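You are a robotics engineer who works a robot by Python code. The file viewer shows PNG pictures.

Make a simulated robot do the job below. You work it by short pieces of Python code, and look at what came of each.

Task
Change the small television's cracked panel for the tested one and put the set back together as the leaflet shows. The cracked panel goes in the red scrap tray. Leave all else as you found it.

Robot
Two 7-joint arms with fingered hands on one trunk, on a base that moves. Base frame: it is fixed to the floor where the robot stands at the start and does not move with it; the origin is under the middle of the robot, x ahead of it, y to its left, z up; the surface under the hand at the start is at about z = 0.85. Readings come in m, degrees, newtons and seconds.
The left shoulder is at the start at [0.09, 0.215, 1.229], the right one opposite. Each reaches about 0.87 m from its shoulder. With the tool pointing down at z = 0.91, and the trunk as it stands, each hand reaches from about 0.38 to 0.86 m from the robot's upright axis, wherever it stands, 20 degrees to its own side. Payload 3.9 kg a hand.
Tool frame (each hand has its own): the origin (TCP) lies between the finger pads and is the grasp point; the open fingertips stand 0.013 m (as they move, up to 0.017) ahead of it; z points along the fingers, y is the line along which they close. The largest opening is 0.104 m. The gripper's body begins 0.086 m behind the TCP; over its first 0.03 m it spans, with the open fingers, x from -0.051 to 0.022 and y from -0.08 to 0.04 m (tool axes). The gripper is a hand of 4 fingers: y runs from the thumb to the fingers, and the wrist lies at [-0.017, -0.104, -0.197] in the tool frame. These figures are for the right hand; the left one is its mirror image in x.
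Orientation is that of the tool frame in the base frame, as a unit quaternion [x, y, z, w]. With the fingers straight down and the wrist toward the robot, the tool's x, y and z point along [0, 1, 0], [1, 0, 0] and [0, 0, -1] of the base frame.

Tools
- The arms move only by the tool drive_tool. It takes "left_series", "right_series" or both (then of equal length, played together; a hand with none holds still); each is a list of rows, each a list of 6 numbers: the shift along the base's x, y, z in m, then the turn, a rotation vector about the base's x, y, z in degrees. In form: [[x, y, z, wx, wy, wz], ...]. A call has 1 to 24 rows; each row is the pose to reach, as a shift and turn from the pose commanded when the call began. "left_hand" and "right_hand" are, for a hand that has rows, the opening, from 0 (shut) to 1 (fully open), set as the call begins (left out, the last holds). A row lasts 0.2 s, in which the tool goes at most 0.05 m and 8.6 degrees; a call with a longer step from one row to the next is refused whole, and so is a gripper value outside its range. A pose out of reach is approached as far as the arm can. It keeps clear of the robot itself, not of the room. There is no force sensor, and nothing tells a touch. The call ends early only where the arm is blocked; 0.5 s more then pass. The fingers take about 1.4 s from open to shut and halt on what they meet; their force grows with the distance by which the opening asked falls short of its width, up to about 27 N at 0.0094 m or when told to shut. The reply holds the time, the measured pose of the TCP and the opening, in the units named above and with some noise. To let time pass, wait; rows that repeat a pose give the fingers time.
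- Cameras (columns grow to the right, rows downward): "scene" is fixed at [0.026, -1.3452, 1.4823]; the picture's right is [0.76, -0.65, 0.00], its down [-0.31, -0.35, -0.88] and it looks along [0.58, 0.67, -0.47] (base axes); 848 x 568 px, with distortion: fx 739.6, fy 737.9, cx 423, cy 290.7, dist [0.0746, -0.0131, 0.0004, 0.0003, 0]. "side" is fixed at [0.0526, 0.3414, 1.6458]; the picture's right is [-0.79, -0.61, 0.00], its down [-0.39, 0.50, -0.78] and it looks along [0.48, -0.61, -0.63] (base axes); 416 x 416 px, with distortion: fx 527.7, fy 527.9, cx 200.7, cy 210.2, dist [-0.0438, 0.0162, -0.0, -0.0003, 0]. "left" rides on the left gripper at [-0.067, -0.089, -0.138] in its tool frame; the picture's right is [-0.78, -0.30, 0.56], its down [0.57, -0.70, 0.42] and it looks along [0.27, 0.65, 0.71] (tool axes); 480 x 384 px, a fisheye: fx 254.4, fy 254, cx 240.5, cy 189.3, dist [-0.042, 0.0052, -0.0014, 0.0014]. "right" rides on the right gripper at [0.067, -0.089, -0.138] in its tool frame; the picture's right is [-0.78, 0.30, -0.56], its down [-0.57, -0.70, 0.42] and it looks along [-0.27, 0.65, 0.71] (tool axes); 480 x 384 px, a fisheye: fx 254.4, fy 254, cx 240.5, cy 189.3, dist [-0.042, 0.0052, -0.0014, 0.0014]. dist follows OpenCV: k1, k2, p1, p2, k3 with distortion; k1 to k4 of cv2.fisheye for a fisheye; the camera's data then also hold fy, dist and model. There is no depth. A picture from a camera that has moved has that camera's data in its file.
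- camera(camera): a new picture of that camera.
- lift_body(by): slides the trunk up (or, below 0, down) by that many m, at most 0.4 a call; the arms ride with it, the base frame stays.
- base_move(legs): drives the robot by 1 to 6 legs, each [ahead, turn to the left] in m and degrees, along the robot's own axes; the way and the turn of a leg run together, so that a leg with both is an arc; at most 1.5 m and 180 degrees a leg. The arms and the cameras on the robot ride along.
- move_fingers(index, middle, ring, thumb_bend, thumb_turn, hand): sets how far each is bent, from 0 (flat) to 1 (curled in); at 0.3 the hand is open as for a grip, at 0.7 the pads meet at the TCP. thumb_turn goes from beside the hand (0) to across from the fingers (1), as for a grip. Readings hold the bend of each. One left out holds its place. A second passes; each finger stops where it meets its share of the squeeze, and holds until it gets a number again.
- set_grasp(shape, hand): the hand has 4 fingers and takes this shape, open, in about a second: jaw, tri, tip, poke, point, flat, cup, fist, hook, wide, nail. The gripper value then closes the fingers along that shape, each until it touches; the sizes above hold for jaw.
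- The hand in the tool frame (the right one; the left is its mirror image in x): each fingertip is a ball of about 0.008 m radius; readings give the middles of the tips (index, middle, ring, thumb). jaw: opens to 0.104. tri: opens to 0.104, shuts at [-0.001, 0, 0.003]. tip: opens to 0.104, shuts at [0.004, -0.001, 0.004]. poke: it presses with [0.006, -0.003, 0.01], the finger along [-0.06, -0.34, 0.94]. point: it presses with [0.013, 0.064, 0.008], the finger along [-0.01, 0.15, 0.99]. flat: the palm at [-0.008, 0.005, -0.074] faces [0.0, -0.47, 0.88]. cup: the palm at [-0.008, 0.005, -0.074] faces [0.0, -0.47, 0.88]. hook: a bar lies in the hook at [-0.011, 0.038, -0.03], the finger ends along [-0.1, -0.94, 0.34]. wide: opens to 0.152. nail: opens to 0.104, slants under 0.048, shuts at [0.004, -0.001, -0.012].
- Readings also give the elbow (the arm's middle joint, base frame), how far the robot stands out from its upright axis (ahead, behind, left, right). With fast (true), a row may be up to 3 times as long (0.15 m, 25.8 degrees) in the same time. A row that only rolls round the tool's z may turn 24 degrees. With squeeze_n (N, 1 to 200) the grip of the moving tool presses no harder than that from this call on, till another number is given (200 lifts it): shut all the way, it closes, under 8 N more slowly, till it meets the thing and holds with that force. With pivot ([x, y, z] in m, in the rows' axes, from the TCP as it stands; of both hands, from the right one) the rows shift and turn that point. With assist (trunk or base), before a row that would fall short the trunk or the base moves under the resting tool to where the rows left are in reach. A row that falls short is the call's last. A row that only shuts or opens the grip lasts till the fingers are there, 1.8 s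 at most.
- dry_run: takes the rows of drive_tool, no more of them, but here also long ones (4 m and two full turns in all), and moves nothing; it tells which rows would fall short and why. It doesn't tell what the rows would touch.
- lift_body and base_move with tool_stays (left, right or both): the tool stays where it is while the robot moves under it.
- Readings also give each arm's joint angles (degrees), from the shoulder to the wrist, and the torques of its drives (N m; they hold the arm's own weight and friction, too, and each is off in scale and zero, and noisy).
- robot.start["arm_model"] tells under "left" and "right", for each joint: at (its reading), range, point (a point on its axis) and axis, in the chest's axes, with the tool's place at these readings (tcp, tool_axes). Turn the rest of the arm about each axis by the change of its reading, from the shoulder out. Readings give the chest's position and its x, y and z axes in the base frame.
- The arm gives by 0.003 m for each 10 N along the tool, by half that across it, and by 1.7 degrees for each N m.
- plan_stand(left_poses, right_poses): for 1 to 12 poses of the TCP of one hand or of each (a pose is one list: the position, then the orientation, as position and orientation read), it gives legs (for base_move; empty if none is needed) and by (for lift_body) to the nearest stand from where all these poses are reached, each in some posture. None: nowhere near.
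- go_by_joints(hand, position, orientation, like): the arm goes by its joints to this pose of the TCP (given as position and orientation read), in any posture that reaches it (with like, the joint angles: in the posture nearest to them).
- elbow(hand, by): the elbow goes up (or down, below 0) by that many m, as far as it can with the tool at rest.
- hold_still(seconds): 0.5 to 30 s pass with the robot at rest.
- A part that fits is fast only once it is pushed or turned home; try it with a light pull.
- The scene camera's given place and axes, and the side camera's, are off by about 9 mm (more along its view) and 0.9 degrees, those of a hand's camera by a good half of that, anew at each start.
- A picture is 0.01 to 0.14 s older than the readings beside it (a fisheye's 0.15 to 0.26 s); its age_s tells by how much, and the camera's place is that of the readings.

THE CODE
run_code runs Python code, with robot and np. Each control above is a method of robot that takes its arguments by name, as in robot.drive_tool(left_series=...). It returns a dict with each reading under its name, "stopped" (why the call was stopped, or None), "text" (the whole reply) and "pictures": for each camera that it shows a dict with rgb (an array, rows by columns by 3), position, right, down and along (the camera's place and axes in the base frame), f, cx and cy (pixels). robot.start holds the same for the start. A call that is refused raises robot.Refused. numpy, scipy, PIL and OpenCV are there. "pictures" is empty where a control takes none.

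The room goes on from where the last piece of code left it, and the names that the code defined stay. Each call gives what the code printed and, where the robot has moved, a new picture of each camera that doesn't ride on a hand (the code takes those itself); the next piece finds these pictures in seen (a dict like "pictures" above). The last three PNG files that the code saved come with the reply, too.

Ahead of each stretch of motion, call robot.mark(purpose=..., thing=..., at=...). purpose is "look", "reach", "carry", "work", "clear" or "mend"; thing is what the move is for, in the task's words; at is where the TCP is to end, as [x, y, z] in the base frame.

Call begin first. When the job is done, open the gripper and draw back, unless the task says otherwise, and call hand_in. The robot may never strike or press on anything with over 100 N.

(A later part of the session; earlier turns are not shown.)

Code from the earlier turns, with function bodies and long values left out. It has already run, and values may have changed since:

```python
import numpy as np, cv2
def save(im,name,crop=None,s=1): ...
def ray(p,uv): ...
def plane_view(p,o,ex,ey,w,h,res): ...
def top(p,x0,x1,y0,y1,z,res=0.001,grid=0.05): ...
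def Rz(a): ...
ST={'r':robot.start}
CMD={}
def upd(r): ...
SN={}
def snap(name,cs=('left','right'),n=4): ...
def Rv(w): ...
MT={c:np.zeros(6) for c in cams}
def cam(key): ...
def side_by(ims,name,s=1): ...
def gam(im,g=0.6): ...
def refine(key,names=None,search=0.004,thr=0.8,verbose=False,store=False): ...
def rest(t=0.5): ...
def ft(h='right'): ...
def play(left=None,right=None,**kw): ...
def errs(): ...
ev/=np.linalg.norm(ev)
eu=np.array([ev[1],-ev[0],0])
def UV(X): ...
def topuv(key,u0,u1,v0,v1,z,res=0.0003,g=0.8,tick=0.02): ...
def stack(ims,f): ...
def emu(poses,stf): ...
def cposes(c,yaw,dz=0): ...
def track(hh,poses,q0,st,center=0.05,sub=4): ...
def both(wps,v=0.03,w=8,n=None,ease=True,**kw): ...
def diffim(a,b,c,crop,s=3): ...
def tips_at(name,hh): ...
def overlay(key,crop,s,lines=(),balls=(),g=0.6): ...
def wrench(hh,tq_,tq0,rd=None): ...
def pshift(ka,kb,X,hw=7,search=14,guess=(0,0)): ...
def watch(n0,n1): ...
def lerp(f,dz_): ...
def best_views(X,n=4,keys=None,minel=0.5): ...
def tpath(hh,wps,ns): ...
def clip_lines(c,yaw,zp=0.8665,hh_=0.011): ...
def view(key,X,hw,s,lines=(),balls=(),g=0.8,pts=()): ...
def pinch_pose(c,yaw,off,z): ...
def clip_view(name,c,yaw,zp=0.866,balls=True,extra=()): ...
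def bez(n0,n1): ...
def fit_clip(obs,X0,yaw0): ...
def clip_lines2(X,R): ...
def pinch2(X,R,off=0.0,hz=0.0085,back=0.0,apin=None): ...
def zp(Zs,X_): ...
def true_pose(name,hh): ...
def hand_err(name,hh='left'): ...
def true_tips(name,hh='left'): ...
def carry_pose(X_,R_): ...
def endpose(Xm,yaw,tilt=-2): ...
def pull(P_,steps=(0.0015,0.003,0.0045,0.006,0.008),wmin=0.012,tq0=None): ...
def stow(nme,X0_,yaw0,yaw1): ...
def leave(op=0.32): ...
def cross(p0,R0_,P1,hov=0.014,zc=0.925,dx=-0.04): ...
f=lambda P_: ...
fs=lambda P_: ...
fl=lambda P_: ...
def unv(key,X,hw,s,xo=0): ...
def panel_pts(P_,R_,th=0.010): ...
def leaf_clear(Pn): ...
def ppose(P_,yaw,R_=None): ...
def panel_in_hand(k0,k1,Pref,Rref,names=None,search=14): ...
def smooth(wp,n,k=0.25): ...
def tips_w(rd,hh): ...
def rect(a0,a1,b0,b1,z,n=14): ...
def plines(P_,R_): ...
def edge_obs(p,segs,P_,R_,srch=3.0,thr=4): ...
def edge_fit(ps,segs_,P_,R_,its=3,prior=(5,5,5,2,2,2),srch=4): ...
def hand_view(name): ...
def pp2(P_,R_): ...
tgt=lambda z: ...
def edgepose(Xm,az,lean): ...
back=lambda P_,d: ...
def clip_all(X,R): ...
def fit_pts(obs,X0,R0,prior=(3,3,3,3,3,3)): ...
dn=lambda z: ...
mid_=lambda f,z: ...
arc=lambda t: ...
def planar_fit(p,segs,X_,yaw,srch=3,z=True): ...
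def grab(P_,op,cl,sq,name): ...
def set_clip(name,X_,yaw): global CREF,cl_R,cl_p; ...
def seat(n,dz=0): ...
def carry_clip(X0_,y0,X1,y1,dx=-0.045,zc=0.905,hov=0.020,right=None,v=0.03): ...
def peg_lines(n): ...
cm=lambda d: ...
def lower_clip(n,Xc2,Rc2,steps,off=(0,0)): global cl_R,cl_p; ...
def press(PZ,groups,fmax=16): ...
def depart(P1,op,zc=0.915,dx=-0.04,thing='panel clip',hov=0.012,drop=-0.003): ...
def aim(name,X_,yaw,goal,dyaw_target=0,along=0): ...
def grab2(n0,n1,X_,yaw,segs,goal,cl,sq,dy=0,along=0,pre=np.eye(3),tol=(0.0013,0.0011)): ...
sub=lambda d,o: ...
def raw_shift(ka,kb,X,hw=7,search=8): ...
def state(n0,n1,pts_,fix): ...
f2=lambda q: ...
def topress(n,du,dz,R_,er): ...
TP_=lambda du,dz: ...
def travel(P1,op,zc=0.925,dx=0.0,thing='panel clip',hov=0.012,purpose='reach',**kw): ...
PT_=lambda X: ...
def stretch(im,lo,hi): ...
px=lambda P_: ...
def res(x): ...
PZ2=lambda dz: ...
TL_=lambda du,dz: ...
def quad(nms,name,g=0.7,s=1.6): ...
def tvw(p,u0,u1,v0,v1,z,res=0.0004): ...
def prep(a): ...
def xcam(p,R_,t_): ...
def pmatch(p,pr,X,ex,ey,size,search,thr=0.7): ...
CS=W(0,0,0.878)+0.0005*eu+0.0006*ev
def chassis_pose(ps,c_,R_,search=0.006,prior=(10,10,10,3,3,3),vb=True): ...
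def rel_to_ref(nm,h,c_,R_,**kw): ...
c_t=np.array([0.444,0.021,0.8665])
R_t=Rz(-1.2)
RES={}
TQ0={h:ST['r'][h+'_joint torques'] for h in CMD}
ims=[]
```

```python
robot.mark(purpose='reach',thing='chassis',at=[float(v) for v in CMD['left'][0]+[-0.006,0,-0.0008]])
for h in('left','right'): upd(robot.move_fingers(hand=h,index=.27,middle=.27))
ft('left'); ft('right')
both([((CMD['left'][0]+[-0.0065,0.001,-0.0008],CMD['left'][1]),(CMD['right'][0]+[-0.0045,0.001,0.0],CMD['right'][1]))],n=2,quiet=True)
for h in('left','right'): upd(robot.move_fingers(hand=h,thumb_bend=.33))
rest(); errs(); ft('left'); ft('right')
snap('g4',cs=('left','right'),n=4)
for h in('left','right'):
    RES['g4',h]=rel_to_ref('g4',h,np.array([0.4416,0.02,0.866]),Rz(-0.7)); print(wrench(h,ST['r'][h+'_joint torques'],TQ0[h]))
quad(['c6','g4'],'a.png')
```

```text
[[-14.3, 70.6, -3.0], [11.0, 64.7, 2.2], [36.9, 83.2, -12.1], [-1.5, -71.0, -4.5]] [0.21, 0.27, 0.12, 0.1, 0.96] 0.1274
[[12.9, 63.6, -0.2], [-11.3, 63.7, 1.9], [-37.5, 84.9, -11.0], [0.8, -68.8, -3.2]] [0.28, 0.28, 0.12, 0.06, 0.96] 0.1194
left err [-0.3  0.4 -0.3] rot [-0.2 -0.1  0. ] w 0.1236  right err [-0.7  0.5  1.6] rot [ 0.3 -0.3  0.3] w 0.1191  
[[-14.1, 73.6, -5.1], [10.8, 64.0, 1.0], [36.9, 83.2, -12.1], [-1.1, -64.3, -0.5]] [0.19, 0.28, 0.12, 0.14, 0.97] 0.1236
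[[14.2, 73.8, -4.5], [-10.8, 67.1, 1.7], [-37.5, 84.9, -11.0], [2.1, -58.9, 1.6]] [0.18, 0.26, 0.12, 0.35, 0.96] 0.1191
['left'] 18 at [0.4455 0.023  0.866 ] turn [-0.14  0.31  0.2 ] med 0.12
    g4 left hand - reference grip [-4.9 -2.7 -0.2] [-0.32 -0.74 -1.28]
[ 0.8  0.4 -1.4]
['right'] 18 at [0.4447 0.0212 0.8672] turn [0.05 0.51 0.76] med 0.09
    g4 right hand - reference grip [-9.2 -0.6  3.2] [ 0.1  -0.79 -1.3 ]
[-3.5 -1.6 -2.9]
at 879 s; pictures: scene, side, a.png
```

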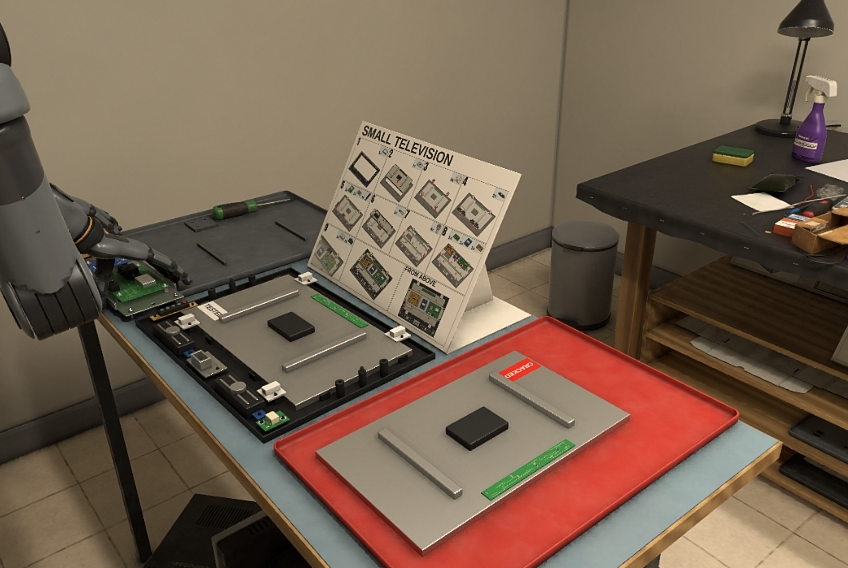

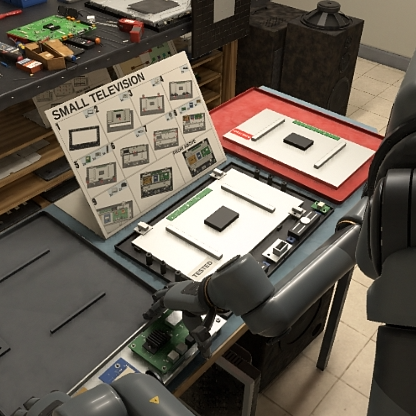

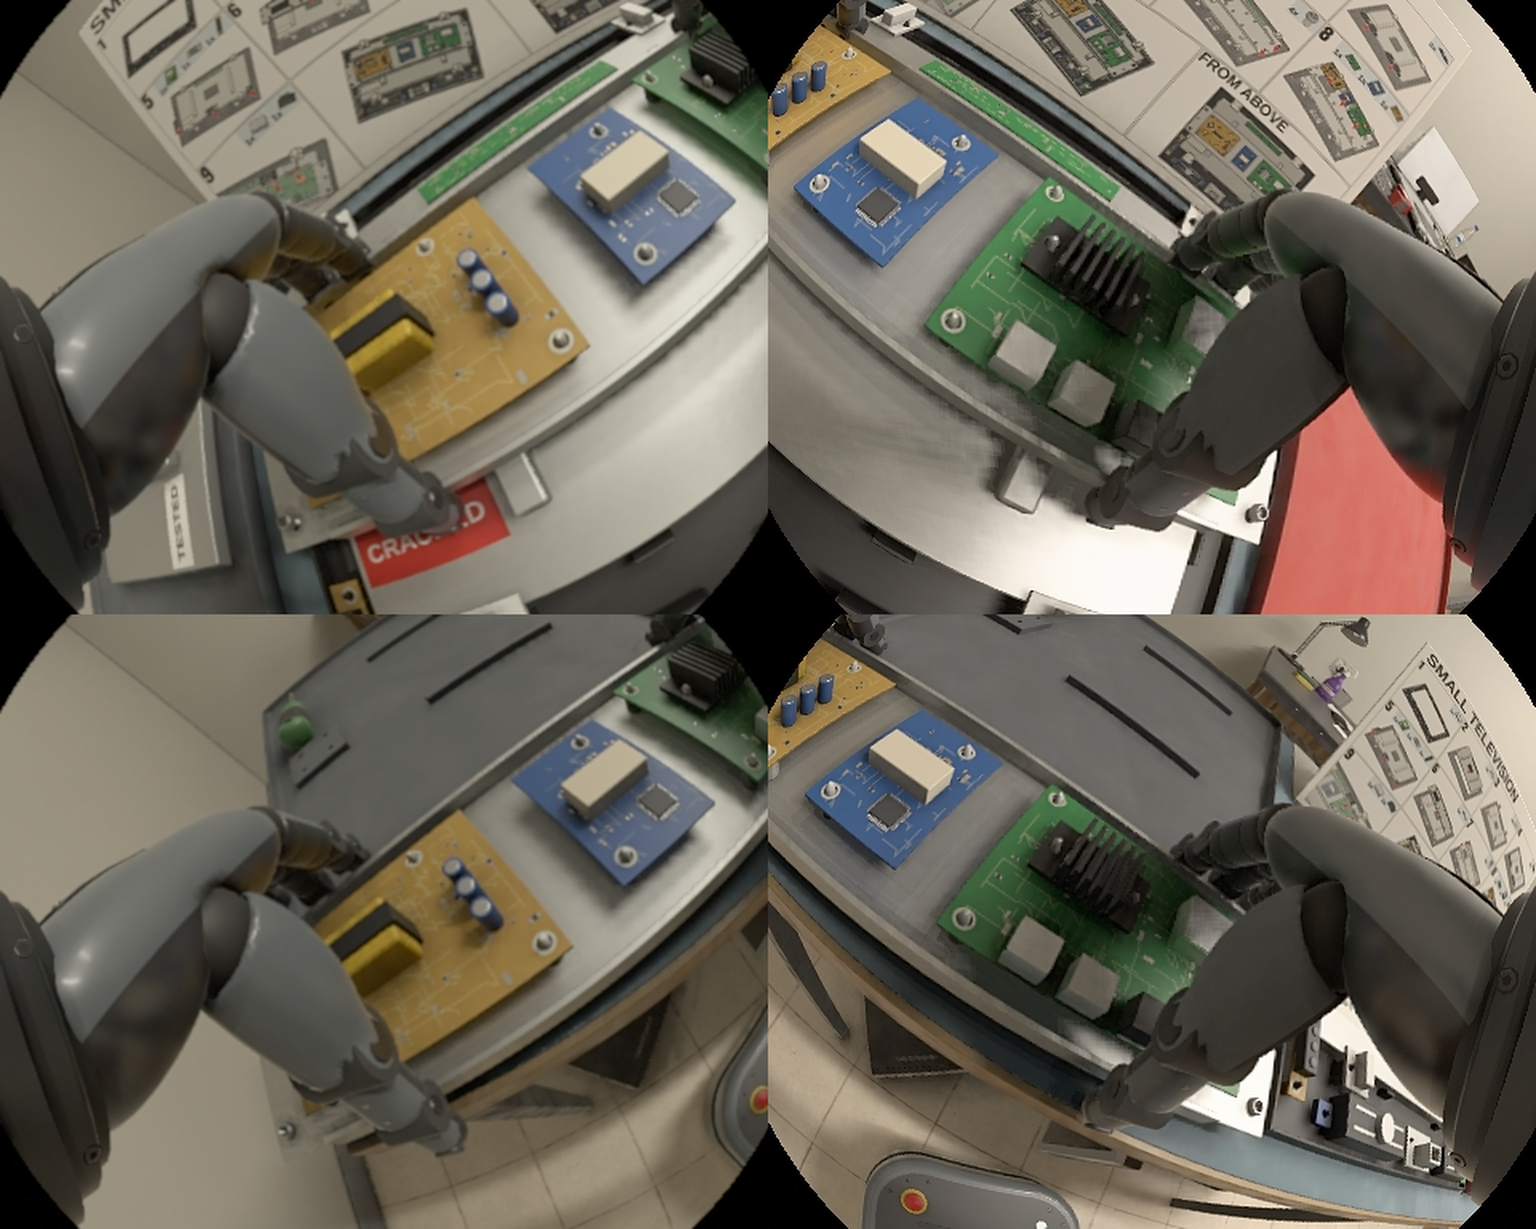

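```python
snap('g4',cs=('left','right','scene','side'),n=10)
ims=[]
for nm in('c6','g3','g4'):
    ims.append(np.concatenate([cv2.resize(gam(SN[nm,'left']['rgb'],0.5)[120:210,160:270],None,fx=4,fy=4,interpolation=cv2.INTER_CUBIC),cv2.resize(gam(SN[nm,'left']['rgb'],0.5)[280:370,205:335],None,fx=4,fy=4,interpolation=cv2.INTER_CUBIC),cv2.resize(gam(SN[nm,'right']['rgb'],0.5)[120:210,230:340],None,fx=4,fy=4,interpolation=cv2.INTER_CUBIC)],1))
save(np.concatenate(ims,0),'a.png')
save(gam(SN['g4','scene']['rgb'],0.6),'b.png',crop=(60,230,220,340),s=8)
# the tray before the chassis was laid on it
for k_ in SN:
    if k_[1]=='side' and k_[0] in('s0','c1','c0'): print(k_)
kk=[k_ for k_ in SN if k_[1]=='side'][0]; print(kk)
save(np.concatenate([gam(top(cam(kk) if kk[1] in MT else SN[kk],0.34,0.56,-0.25,0.25,0.865,0.0005,0.02),0.6)],0),'c.png')
print(ST['r']['left_bend'],ST['r']['right_bend'])
```

```text
('s0', 'side')
('c1', 'side')
('s0', 'side')
[0.19, 0.28, 0.12, 0.14, 0.97] [0.18, 0.26, 0.12, 0.35, 0.96]
at 879 s; pictures: a.png, b.png, c.png
```

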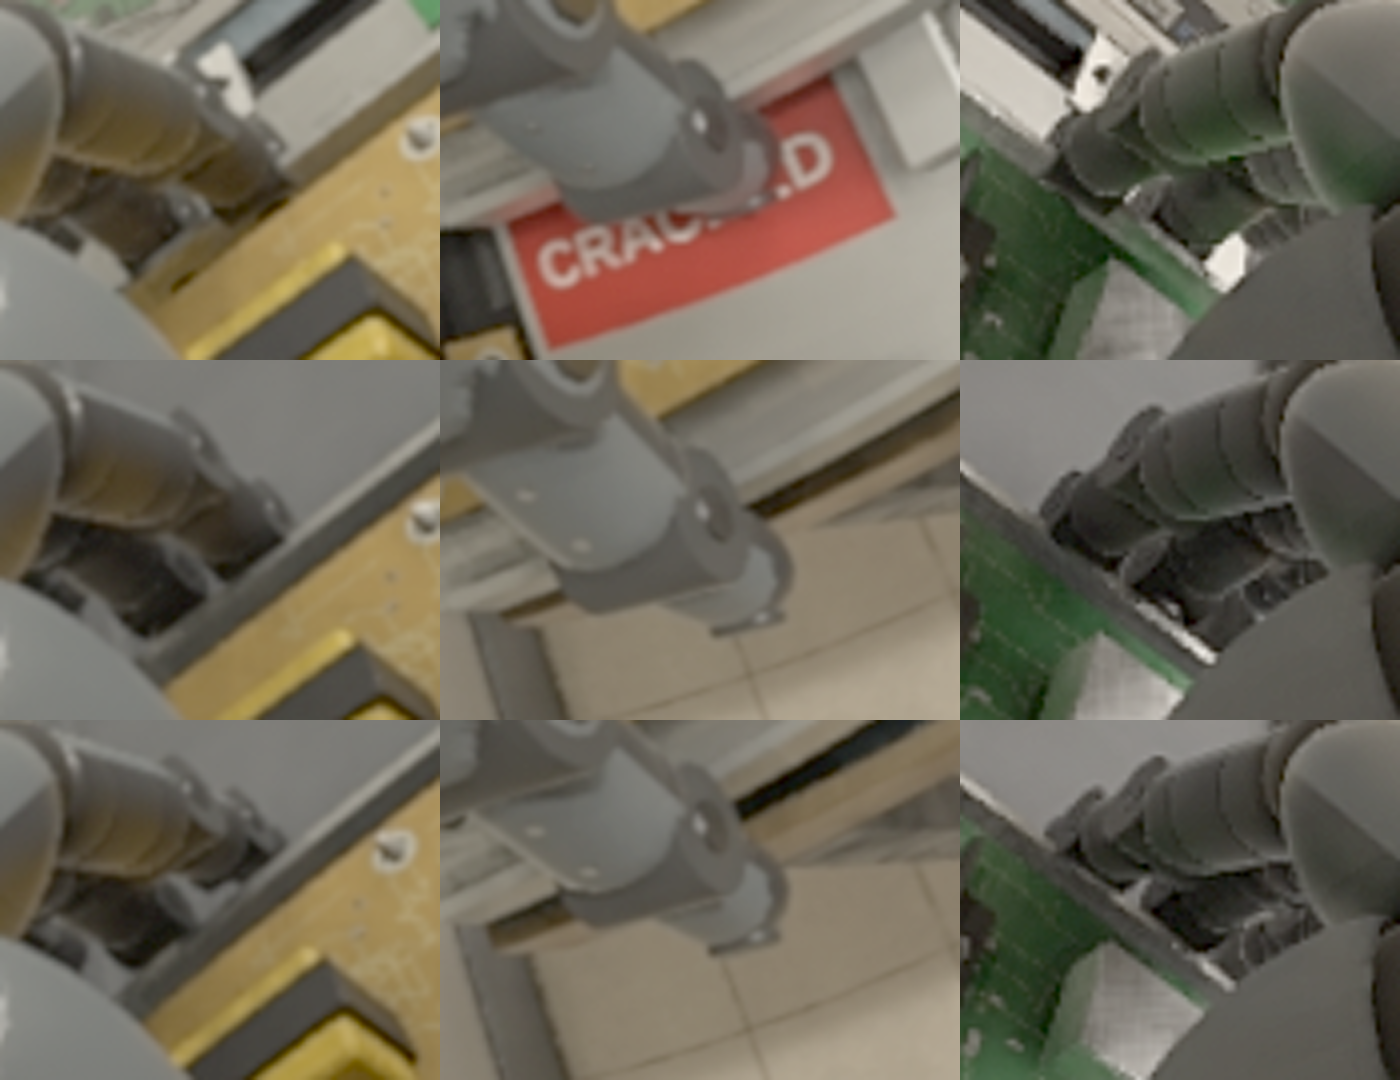

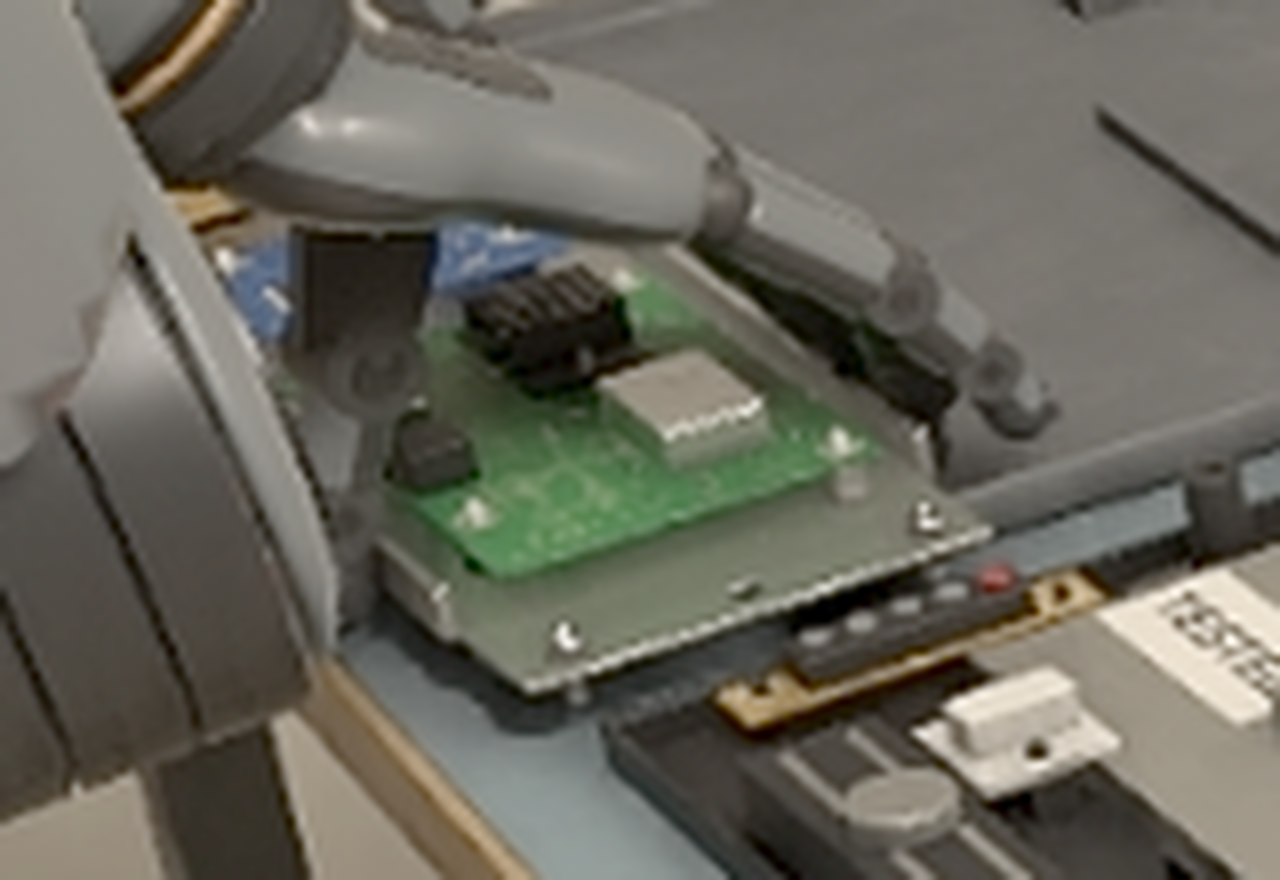

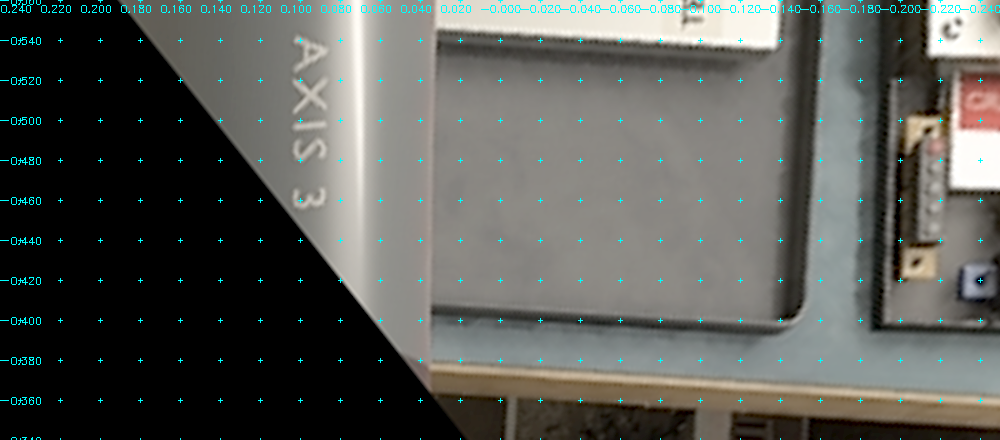

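```python
upd(robot.move_fingers(hand='left',index=.16,middle=.2)); ft('left')
upd(robot.move_fingers(hand='left',thumb_bend=.35)); ft('left')
snap('g5',cs=('left','right'),n=3)
for h in('left','right'): RES['g5',h]=rel_to_ref('g5',h,np.array([0.447,0.022,0.866]),Rz(0.0))
if ST['r']['left_bend'][3]>0.28:
    for h in('right','left'): upd(robot.move_fingers(hand=h,index=.42,middle=.42)); ft(h)
    for h in('right','left'): upd(robot.move_fingers(hand=h,index=.42,middle=.42,thumb_bend=.42)); ft(h)
    rest(); errs()
snap('g6',cs=('left','right','scene'),n=4)
for h in('left','right'):
    RES['g6',h]=rel_to_ref('g6',h,np.array([0.441,0.022,0.866]),Rz(0.0),search=0.008); print(wrench(h,ST['r'][h+'_joint torques'],TQ0[h]))
def gripview(nms,name='a.png'):
    z=lambda nm,h,r0,c0,w:cv2.resize(gam(SN[nm,h]['rgb'],0.5)[r0:r0+90,c0:c0+w],None,fx=3.3,fy=3.3,interpolation=cv2.INTER_CUBIC)
    save(np.concatenate([np.concatenate([z(nm,'left',120,160,110),z(nm,'left',280,205,120),z(nm,'right',280,160,120),z(nm,'right',120,230,110)],1) for nm in nms],0),name)
gripview(['c6','g5','g6'])
```

```text
[[-14.2, 77.3, -6.8], [11.1, 75.6, -2.2], [36.9, 83.2, -12.1], [-0.6, -63.5, -0.9]] [0.16, 0.21, 0.12, 0.0, 0.97] 0.1278
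[[-14.2, 77.3, -6.8], [10.5, 76.0, 0.4], [36.9, 83.2, -12.1], [-2.2, -57.1, 2.5]] [0.16, 0.2, 0.12, 0.32, 0.97] 0.12
['left'] 14 at [0.4522 0.0195 0.8658] turn [ 0.38 -0.06 -3.22] med 0.19
    g5 left hand - reference grip [-17.2  -1.4  -0.2] [-0.52 -0.38  1.77]
['right'] 18 at [0.4541 0.021  0.8663] turn [-0.16  0.1  -2.52] med 0.09
    g5 right hand - reference grip [-7.6  0.5  2.9] [ 0.03 -0.36  1.61]
[[12.0, 58.6, 1.7], [-11.8, 55.4, 2.6], [-37.5, 84.9, -11.0], [2.0, -68.5, -3.9]] [0.33, 0.34, 0.12, 0.06, 0.96] 0.1128
[[-12.6, 62.8, 1.4], [11.0, 59.6, 5.1], [36.9, 83.2, -12.1], [-2.7, -66.0, -0.7]] [0.28, 0.31, 0.12, 0.1, 0.96] 0.1145
[[12.1, 55.3, 2.5], [-11.6, 52.2, 4.3], [-37.5, 84.9, -11.0], [0.9, -72.6, -3.9]] [0.35, 0.36, 0.12, 0.14, 0.96] 0.1135
[[-12.0, 59.3, 1.9], [10.7, 55.6, 5.3], [36.9, 83.2, -12.1], [-0.8, -71.1, -4.0]] [0.32, 0.33, 0.12, 0.19, 0.96] 0.1156
left err [ 1.8 -0.9  1.9] rot [-0.1 -0.6  0. ] w 0.1155  right err [0.2 0.1 3.9] rot [ 0.4 -0.4  0.2] w 0.1131  
['left'] 18 at [0.4369 0.019  0.8651] turn [-0.1   0.04 -2.26] med 0.09
    g6 left hand - reference grip [ 0.1 -0.6  2.6] [-0.08 -0.94  0.88]
[-3.6  0.  -5.6]
['right'] 19 at [0.4367 0.0197 0.8656] turn [-0.02  0.17 -1.26] med 0.06
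    g6 right hand - reference grip [4.3 0.5 7. ] [ 0.26 -0.53  0.63]
[-3.2 -0.3 -5.2]
at 886 s; pictures: scene, side, a.png
```

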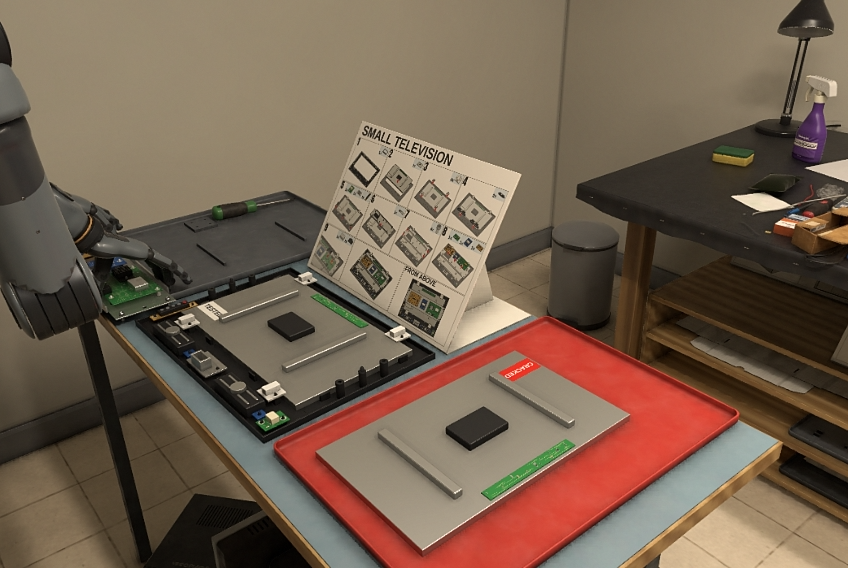

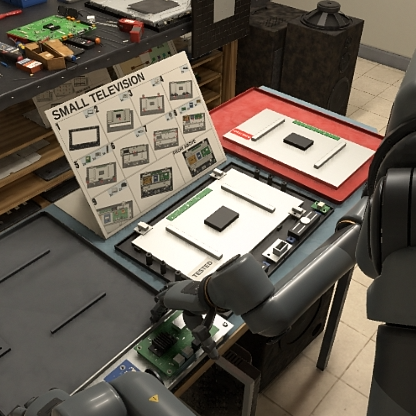

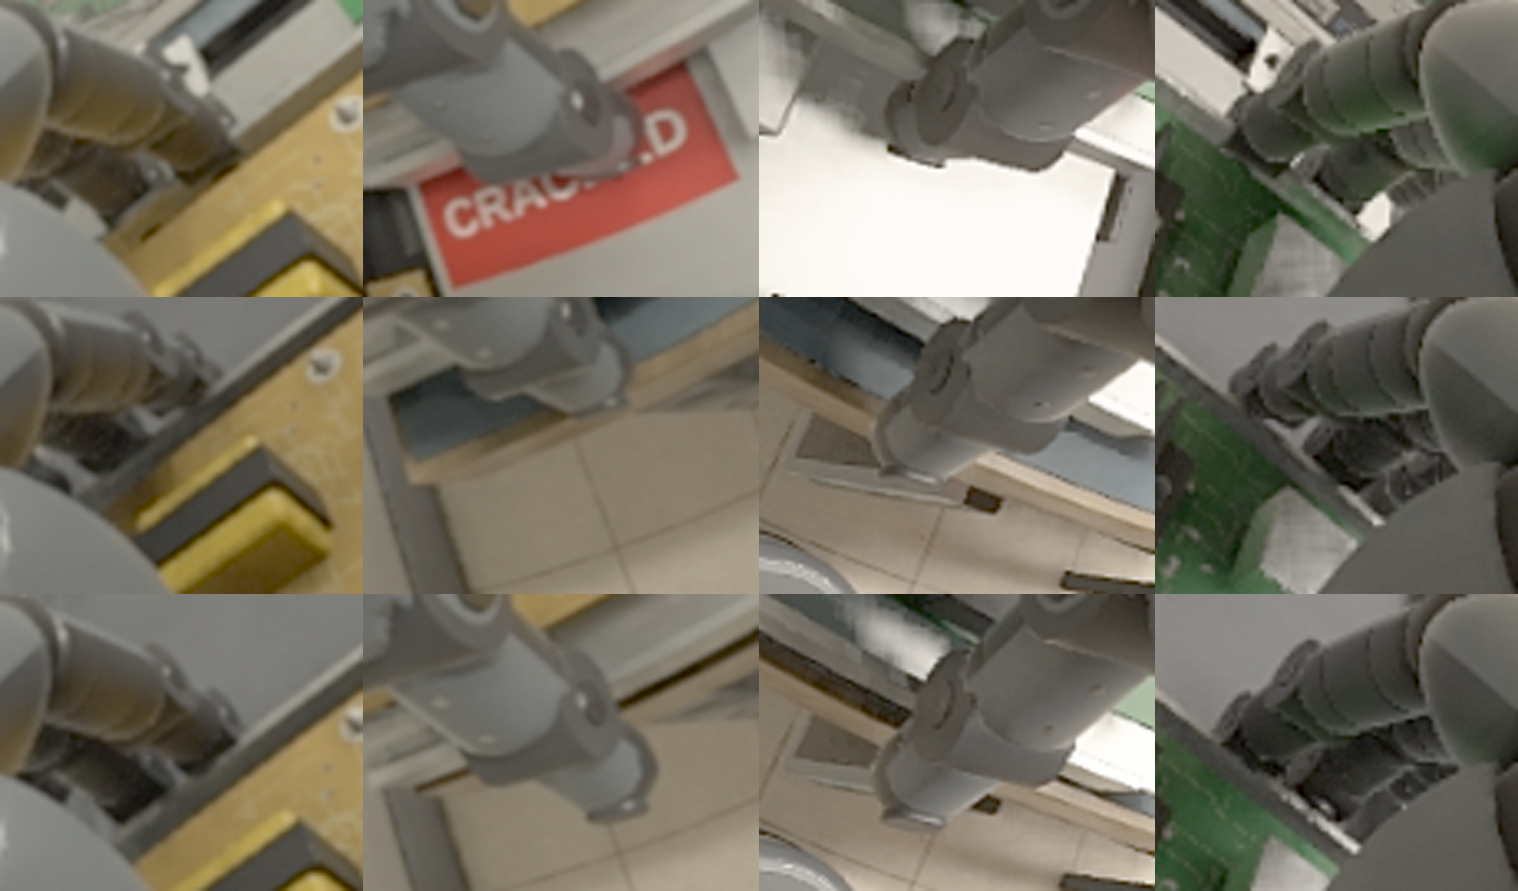

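```python
def tool_pt(nm,h,uv,xt):
    p=cam((nm,h)); pt,Rt=true_pose(nm,h); o=Rt.T@(p['position']-pt); d=Rt.T@ray(p,uv)[0]; return np.round((o+d*(xt-o[0])/d[0])*1e3,1)
ims=[]
for nm in('c6','c9','g2','g6'):
    row=[]
    for h,c0 in(('left',190),('right',160)):
        p=cam((nm,h)); pt,Rt=true_pose(nm,h); sx=-1 if h=='left' else 1
        # the thumb's side plane, seen flat: tool y to the right, tool z down
        im=plane_view(p,pt+Rt@np.array([sx*0.008,-0.095,-0.06]),Rt[:,1],Rt[:,2],0.07,0.08,0.0002).copy(); im=gam(im,0.5).copy()
        f=lambda y,z:(int((y+0.095)/0.0002),int((z+0.06)/0.0002))
        if (nm,h) in RES: cc,RR=RES[nm,h][2:]
        else: cc,RR=rel_to_ref(nm,h,c_t+[0,0,0.012],R_t)[2:]
        for z_ in(0,0.013):
            X=Rt.T@(cc+RR@(-0.0525*eu-sx*0.131*ev+[0,0,z_])-pt); cv2.circle(im,f(X[1],X[2]),3,(255,0,255),-1); print(nm,h,np.round(X*1e3,1),end='; ')
        T_=SN[nm,h]['rd'][h+'_fingertips'][3]; cv2.circle(im,f(T_[1],T_[2]),40,(0,255,255),1); print()
        cv2.putText(im,nm+' '+h,(5,15),0,0.5,(255,255,0),1); row.append(im)
    ims.append(np.concatenate(row,0))
side_by(ims,'a.png')
```

```text
c6 left [  1.6 -56.3  -1.2]; c6 left [  1.6 -56.4 -14.2]; 
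c6 right [  0.3 -56.9  -5.6]; c6 right [  0.3 -56.9 -18.6]; 
['left'] 18 at [0.4446 0.0217 0.8809] turn [-0.41 -0.21 -1.47] med 0.09
    c9 left hand - reference grip [ 0.9 -0.8 -1.4] [-0.05  0.11  0.35]
c9 left [  2.7 -57.2  -2.5]; c9 left [  2.7 -57.3 -15.5]; 
['right'] 19 at [0.4452 0.0199 0.8794] turn [-0.33 -0.4  -1.06] med 0.06
    c9 right hand - reference grip [0.3 0.5 1.2] [0.27 0.26 0.01]
c9 right [ -0.2 -57.2  -4.1]; c9 right [ -0.1 -57.2 -17.1]; 
g2 left [  2.2 -56.6  -1.8]; g2 left [  2.2 -56.6 -14.8]; 
g2 right [  0.3 -58.3  -3.3]; g2 right [  0.4 -58.3 -16.3]; 
g6 left [  3.  -56.4   0.5]; g6 left [  3.  -56.3 -12.5]; 
g6 right [  0.3 -61.2   0.8]; g6 right [  0.4 -61.1 -12.2];
at 886 s; pictures: a.png
```

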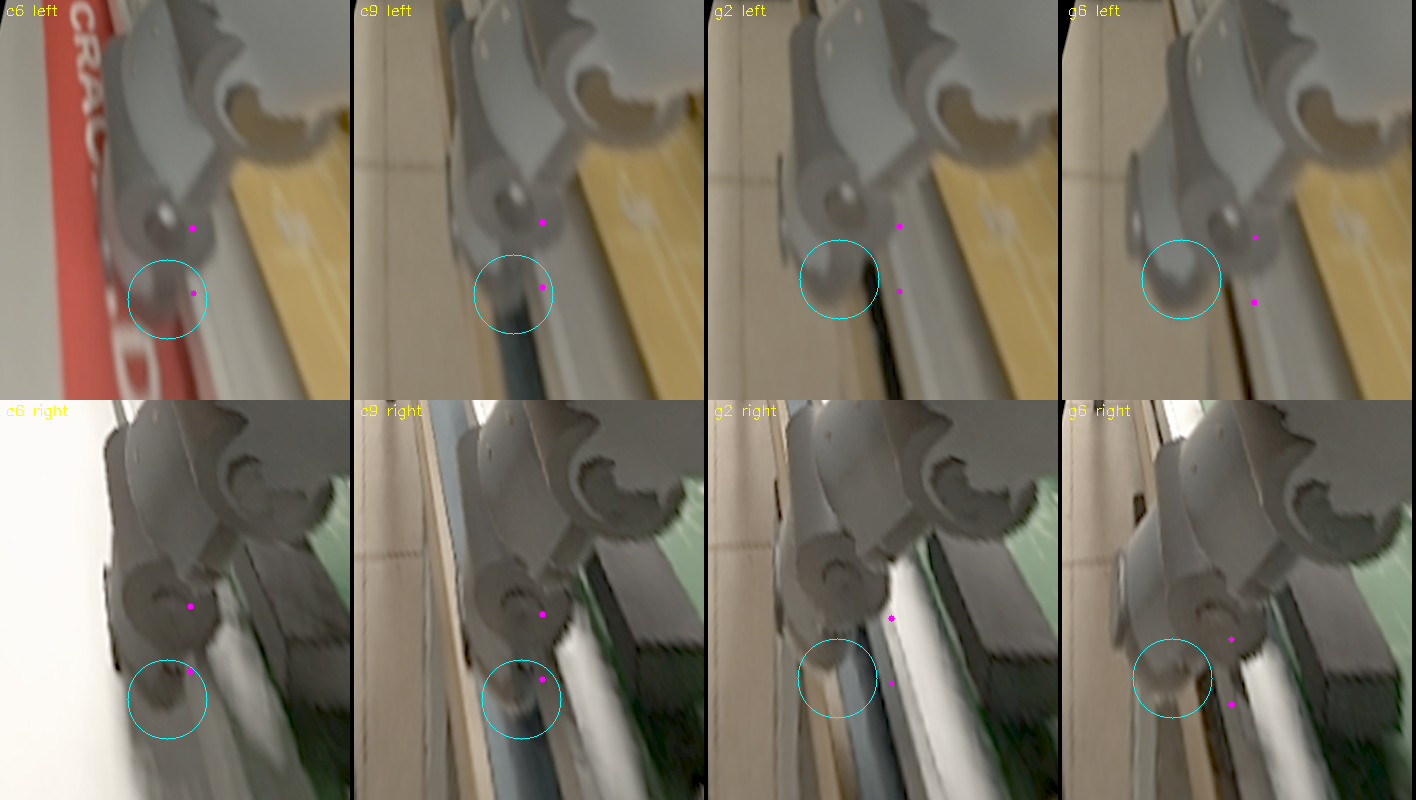

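```python
G0c={h:(CMD[h][0].copy(),CMD[h][1].copy()) for h in CMD}
def pitched(h,a,dz=0):
    p_,R_=G0c[h]; piv=np.array([0,0.056,0.003]); Rn=Rv(-a*R_[:,0]*np.sign(R_[1,0]))@R_; return p_+R_@piv-Rn@piv+[0,0,dz],Rn
Pn=pitched('left',3); print('thumb dz',np.round((Pn[0]+Pn[1]@[0,-0.06,0]-G0c['left'][0]-G0c['left'][1]@[0,-0.06,0])*1e3,1))
assert (Pn[0]+Pn[1]@[0,-0.06,0])[2]<G0c['left'][0][2]-0.004
for a_ in(1.6,3.0):
    play(left=[pitched('left',a_)]*2,right=[pitched('right',a_)]*2,quiet=True); errs(); ft('left'); ft('right')
    print([wrench(h,ST['r'][h+'_joint torques'],TQ0[h]) for h in CMD])
rest()
snap('g7',cs=('left','right','scene'),n=4)
for h in('left','right'): RES['g7',h]=rel_to_ref('g7',h,np.array([0.437,0.019,0.8655]),Rz(-1.7))
def thumbs(nms,name='a.png'):
  ims=[]
  for nm in nms:
    row=[]
    for h in('left','right'):
        p=cam((nm,h)); pt,Rt=true_pose(nm,h); sx=-1 if h=='left' else 1
        im=gam(plane_view(p,pt+Rt@np.array([sx*0.008,-0.095,-0.06]),Rt[:,1],Rt[:,2],0.07,0.08,0.0002),0.5).copy()
        f=lambda y,z:(int((y+0.095)/0.0002),int((z+0.06)/0.0002)); cc,RR=RES[nm,h][2:]
        for u_ in(-0.0525,0.0525):
          for z_ in(0,0.013):
            X=Rt.T@(cc+RR@(u_*eu-sx*0.131*ev+[0,0,z_])-pt); cv2.circle(im,f(X[1],X[2]),3,(255,0,255),-1); print(np.round(X[1:]*1e3,1),end=' ')
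        T_=SN[nm,h]['rd'][h+'_fingertips'][3]; cv2.circle(im,f(T_[1],T_[2]),40,(0,255,255),1); print(nm,h)
        cv2.putText(im,nm+' '+h,(5,15),0,0.5,(255,255,0),1); row.append(im)
    ims.append(np.concatenate(row,0))
  side_by(ims,name)
thumbs(['c8','g6','g7'])
```

```text
thumb dz [ 0.  -0.  -6.1]
left err [ 2.1 -0.8  4.8] rot [ 0.  -0.3  0.2] w 0.1161  right err [-0.1  0.5  5. ] rot [0.4 0.4 0.3] w 0.1135  
[[-12.0, 59.3, 1.9], [10.7, 55.6, 5.3], [36.9, 83.2, -12.1], [-0.8, -71.1, -4.0]] [0.32, 0.34, 0.12, 0.16, 0.96] 0.1161
[[11.9, 54.5, 3.2], [-11.0, 51.9, 4.2], [-37.5, 84.9, -11.0], [-0.2, -74.0, -5.1]] [0.35, 0.36, 0.12, 0.1, 0.96] 0.1135
[array([ 0.3, -0.7, -8.3]), array([-3.1,  0.6, -8.9])]
left err [ 2.6 -0.9  5.8] rot [-0.1  0.1  0.2] w 0.1163  right err [-0.2  0.6  6.6] rot [0.6 0.7 0.1] w 0.1137  
[[-12.0, 59.3, 1.9], [10.9, 54.1, 4.3], [36.9, 83.2, -12.1], [-0.3, -71.3, -3.9]] [0.32, 0.35, 0.12, 0.13, 0.96] 0.1163
[[11.9, 54.5, 3.2], [-11.0, 51.9, 4.2], [-37.5, 84.9, -11.0], [-0.2, -74.0, -5.1]] [0.35, 0.36, 0.12, 0.09, 0.96] 0.1137
[array([-1.2, -0.2, -8.3]), array([-3.6, -1. , -8.9])]
['left'] 18 at [0.435  0.0197 0.8668] turn [-0.16 -0.93 -2.1 ] med 0.1
    g7 left hand - reference grip [ 3.4 -1.3  1.1] [-0.2  -2.17  1.03]
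['right'] 19 at [0.4364 0.0233 0.8667] turn [-0.05 -0.93 -1.32] med 0.05
    g7 right hand - reference grip [ 4.4 -1.2  5.6] [ 0.42 -1.35  0.55]
[-55.4  -0.3] [-55.5 -13.3] [49.6 -1.2] [ 49.4 -14.2] c8 left
[-59.4  -3.6] [-59.4 -16.6] [45.6 -3.9] [ 45.6 -16.9] c8 right
[-56.4   0.5] [-56.3 -12.5] [48.6  1.6] [ 48.7 -11.4] g6 left
[-61.2   0.8] [-61.1 -12.2] [43.8  1.9] [ 43.9 -11.1] g6 right
[-59.7  -2.3] [-59.3 -15.3] [45.3  1. ] [ 45.7 -12. ] g7 left
[-61.3  -1.4] [-60.9 -14.3] [43.7  1.2] [ 44.  -11.8] g7 right
at 888 s; pictures: scene, side, a.png
```

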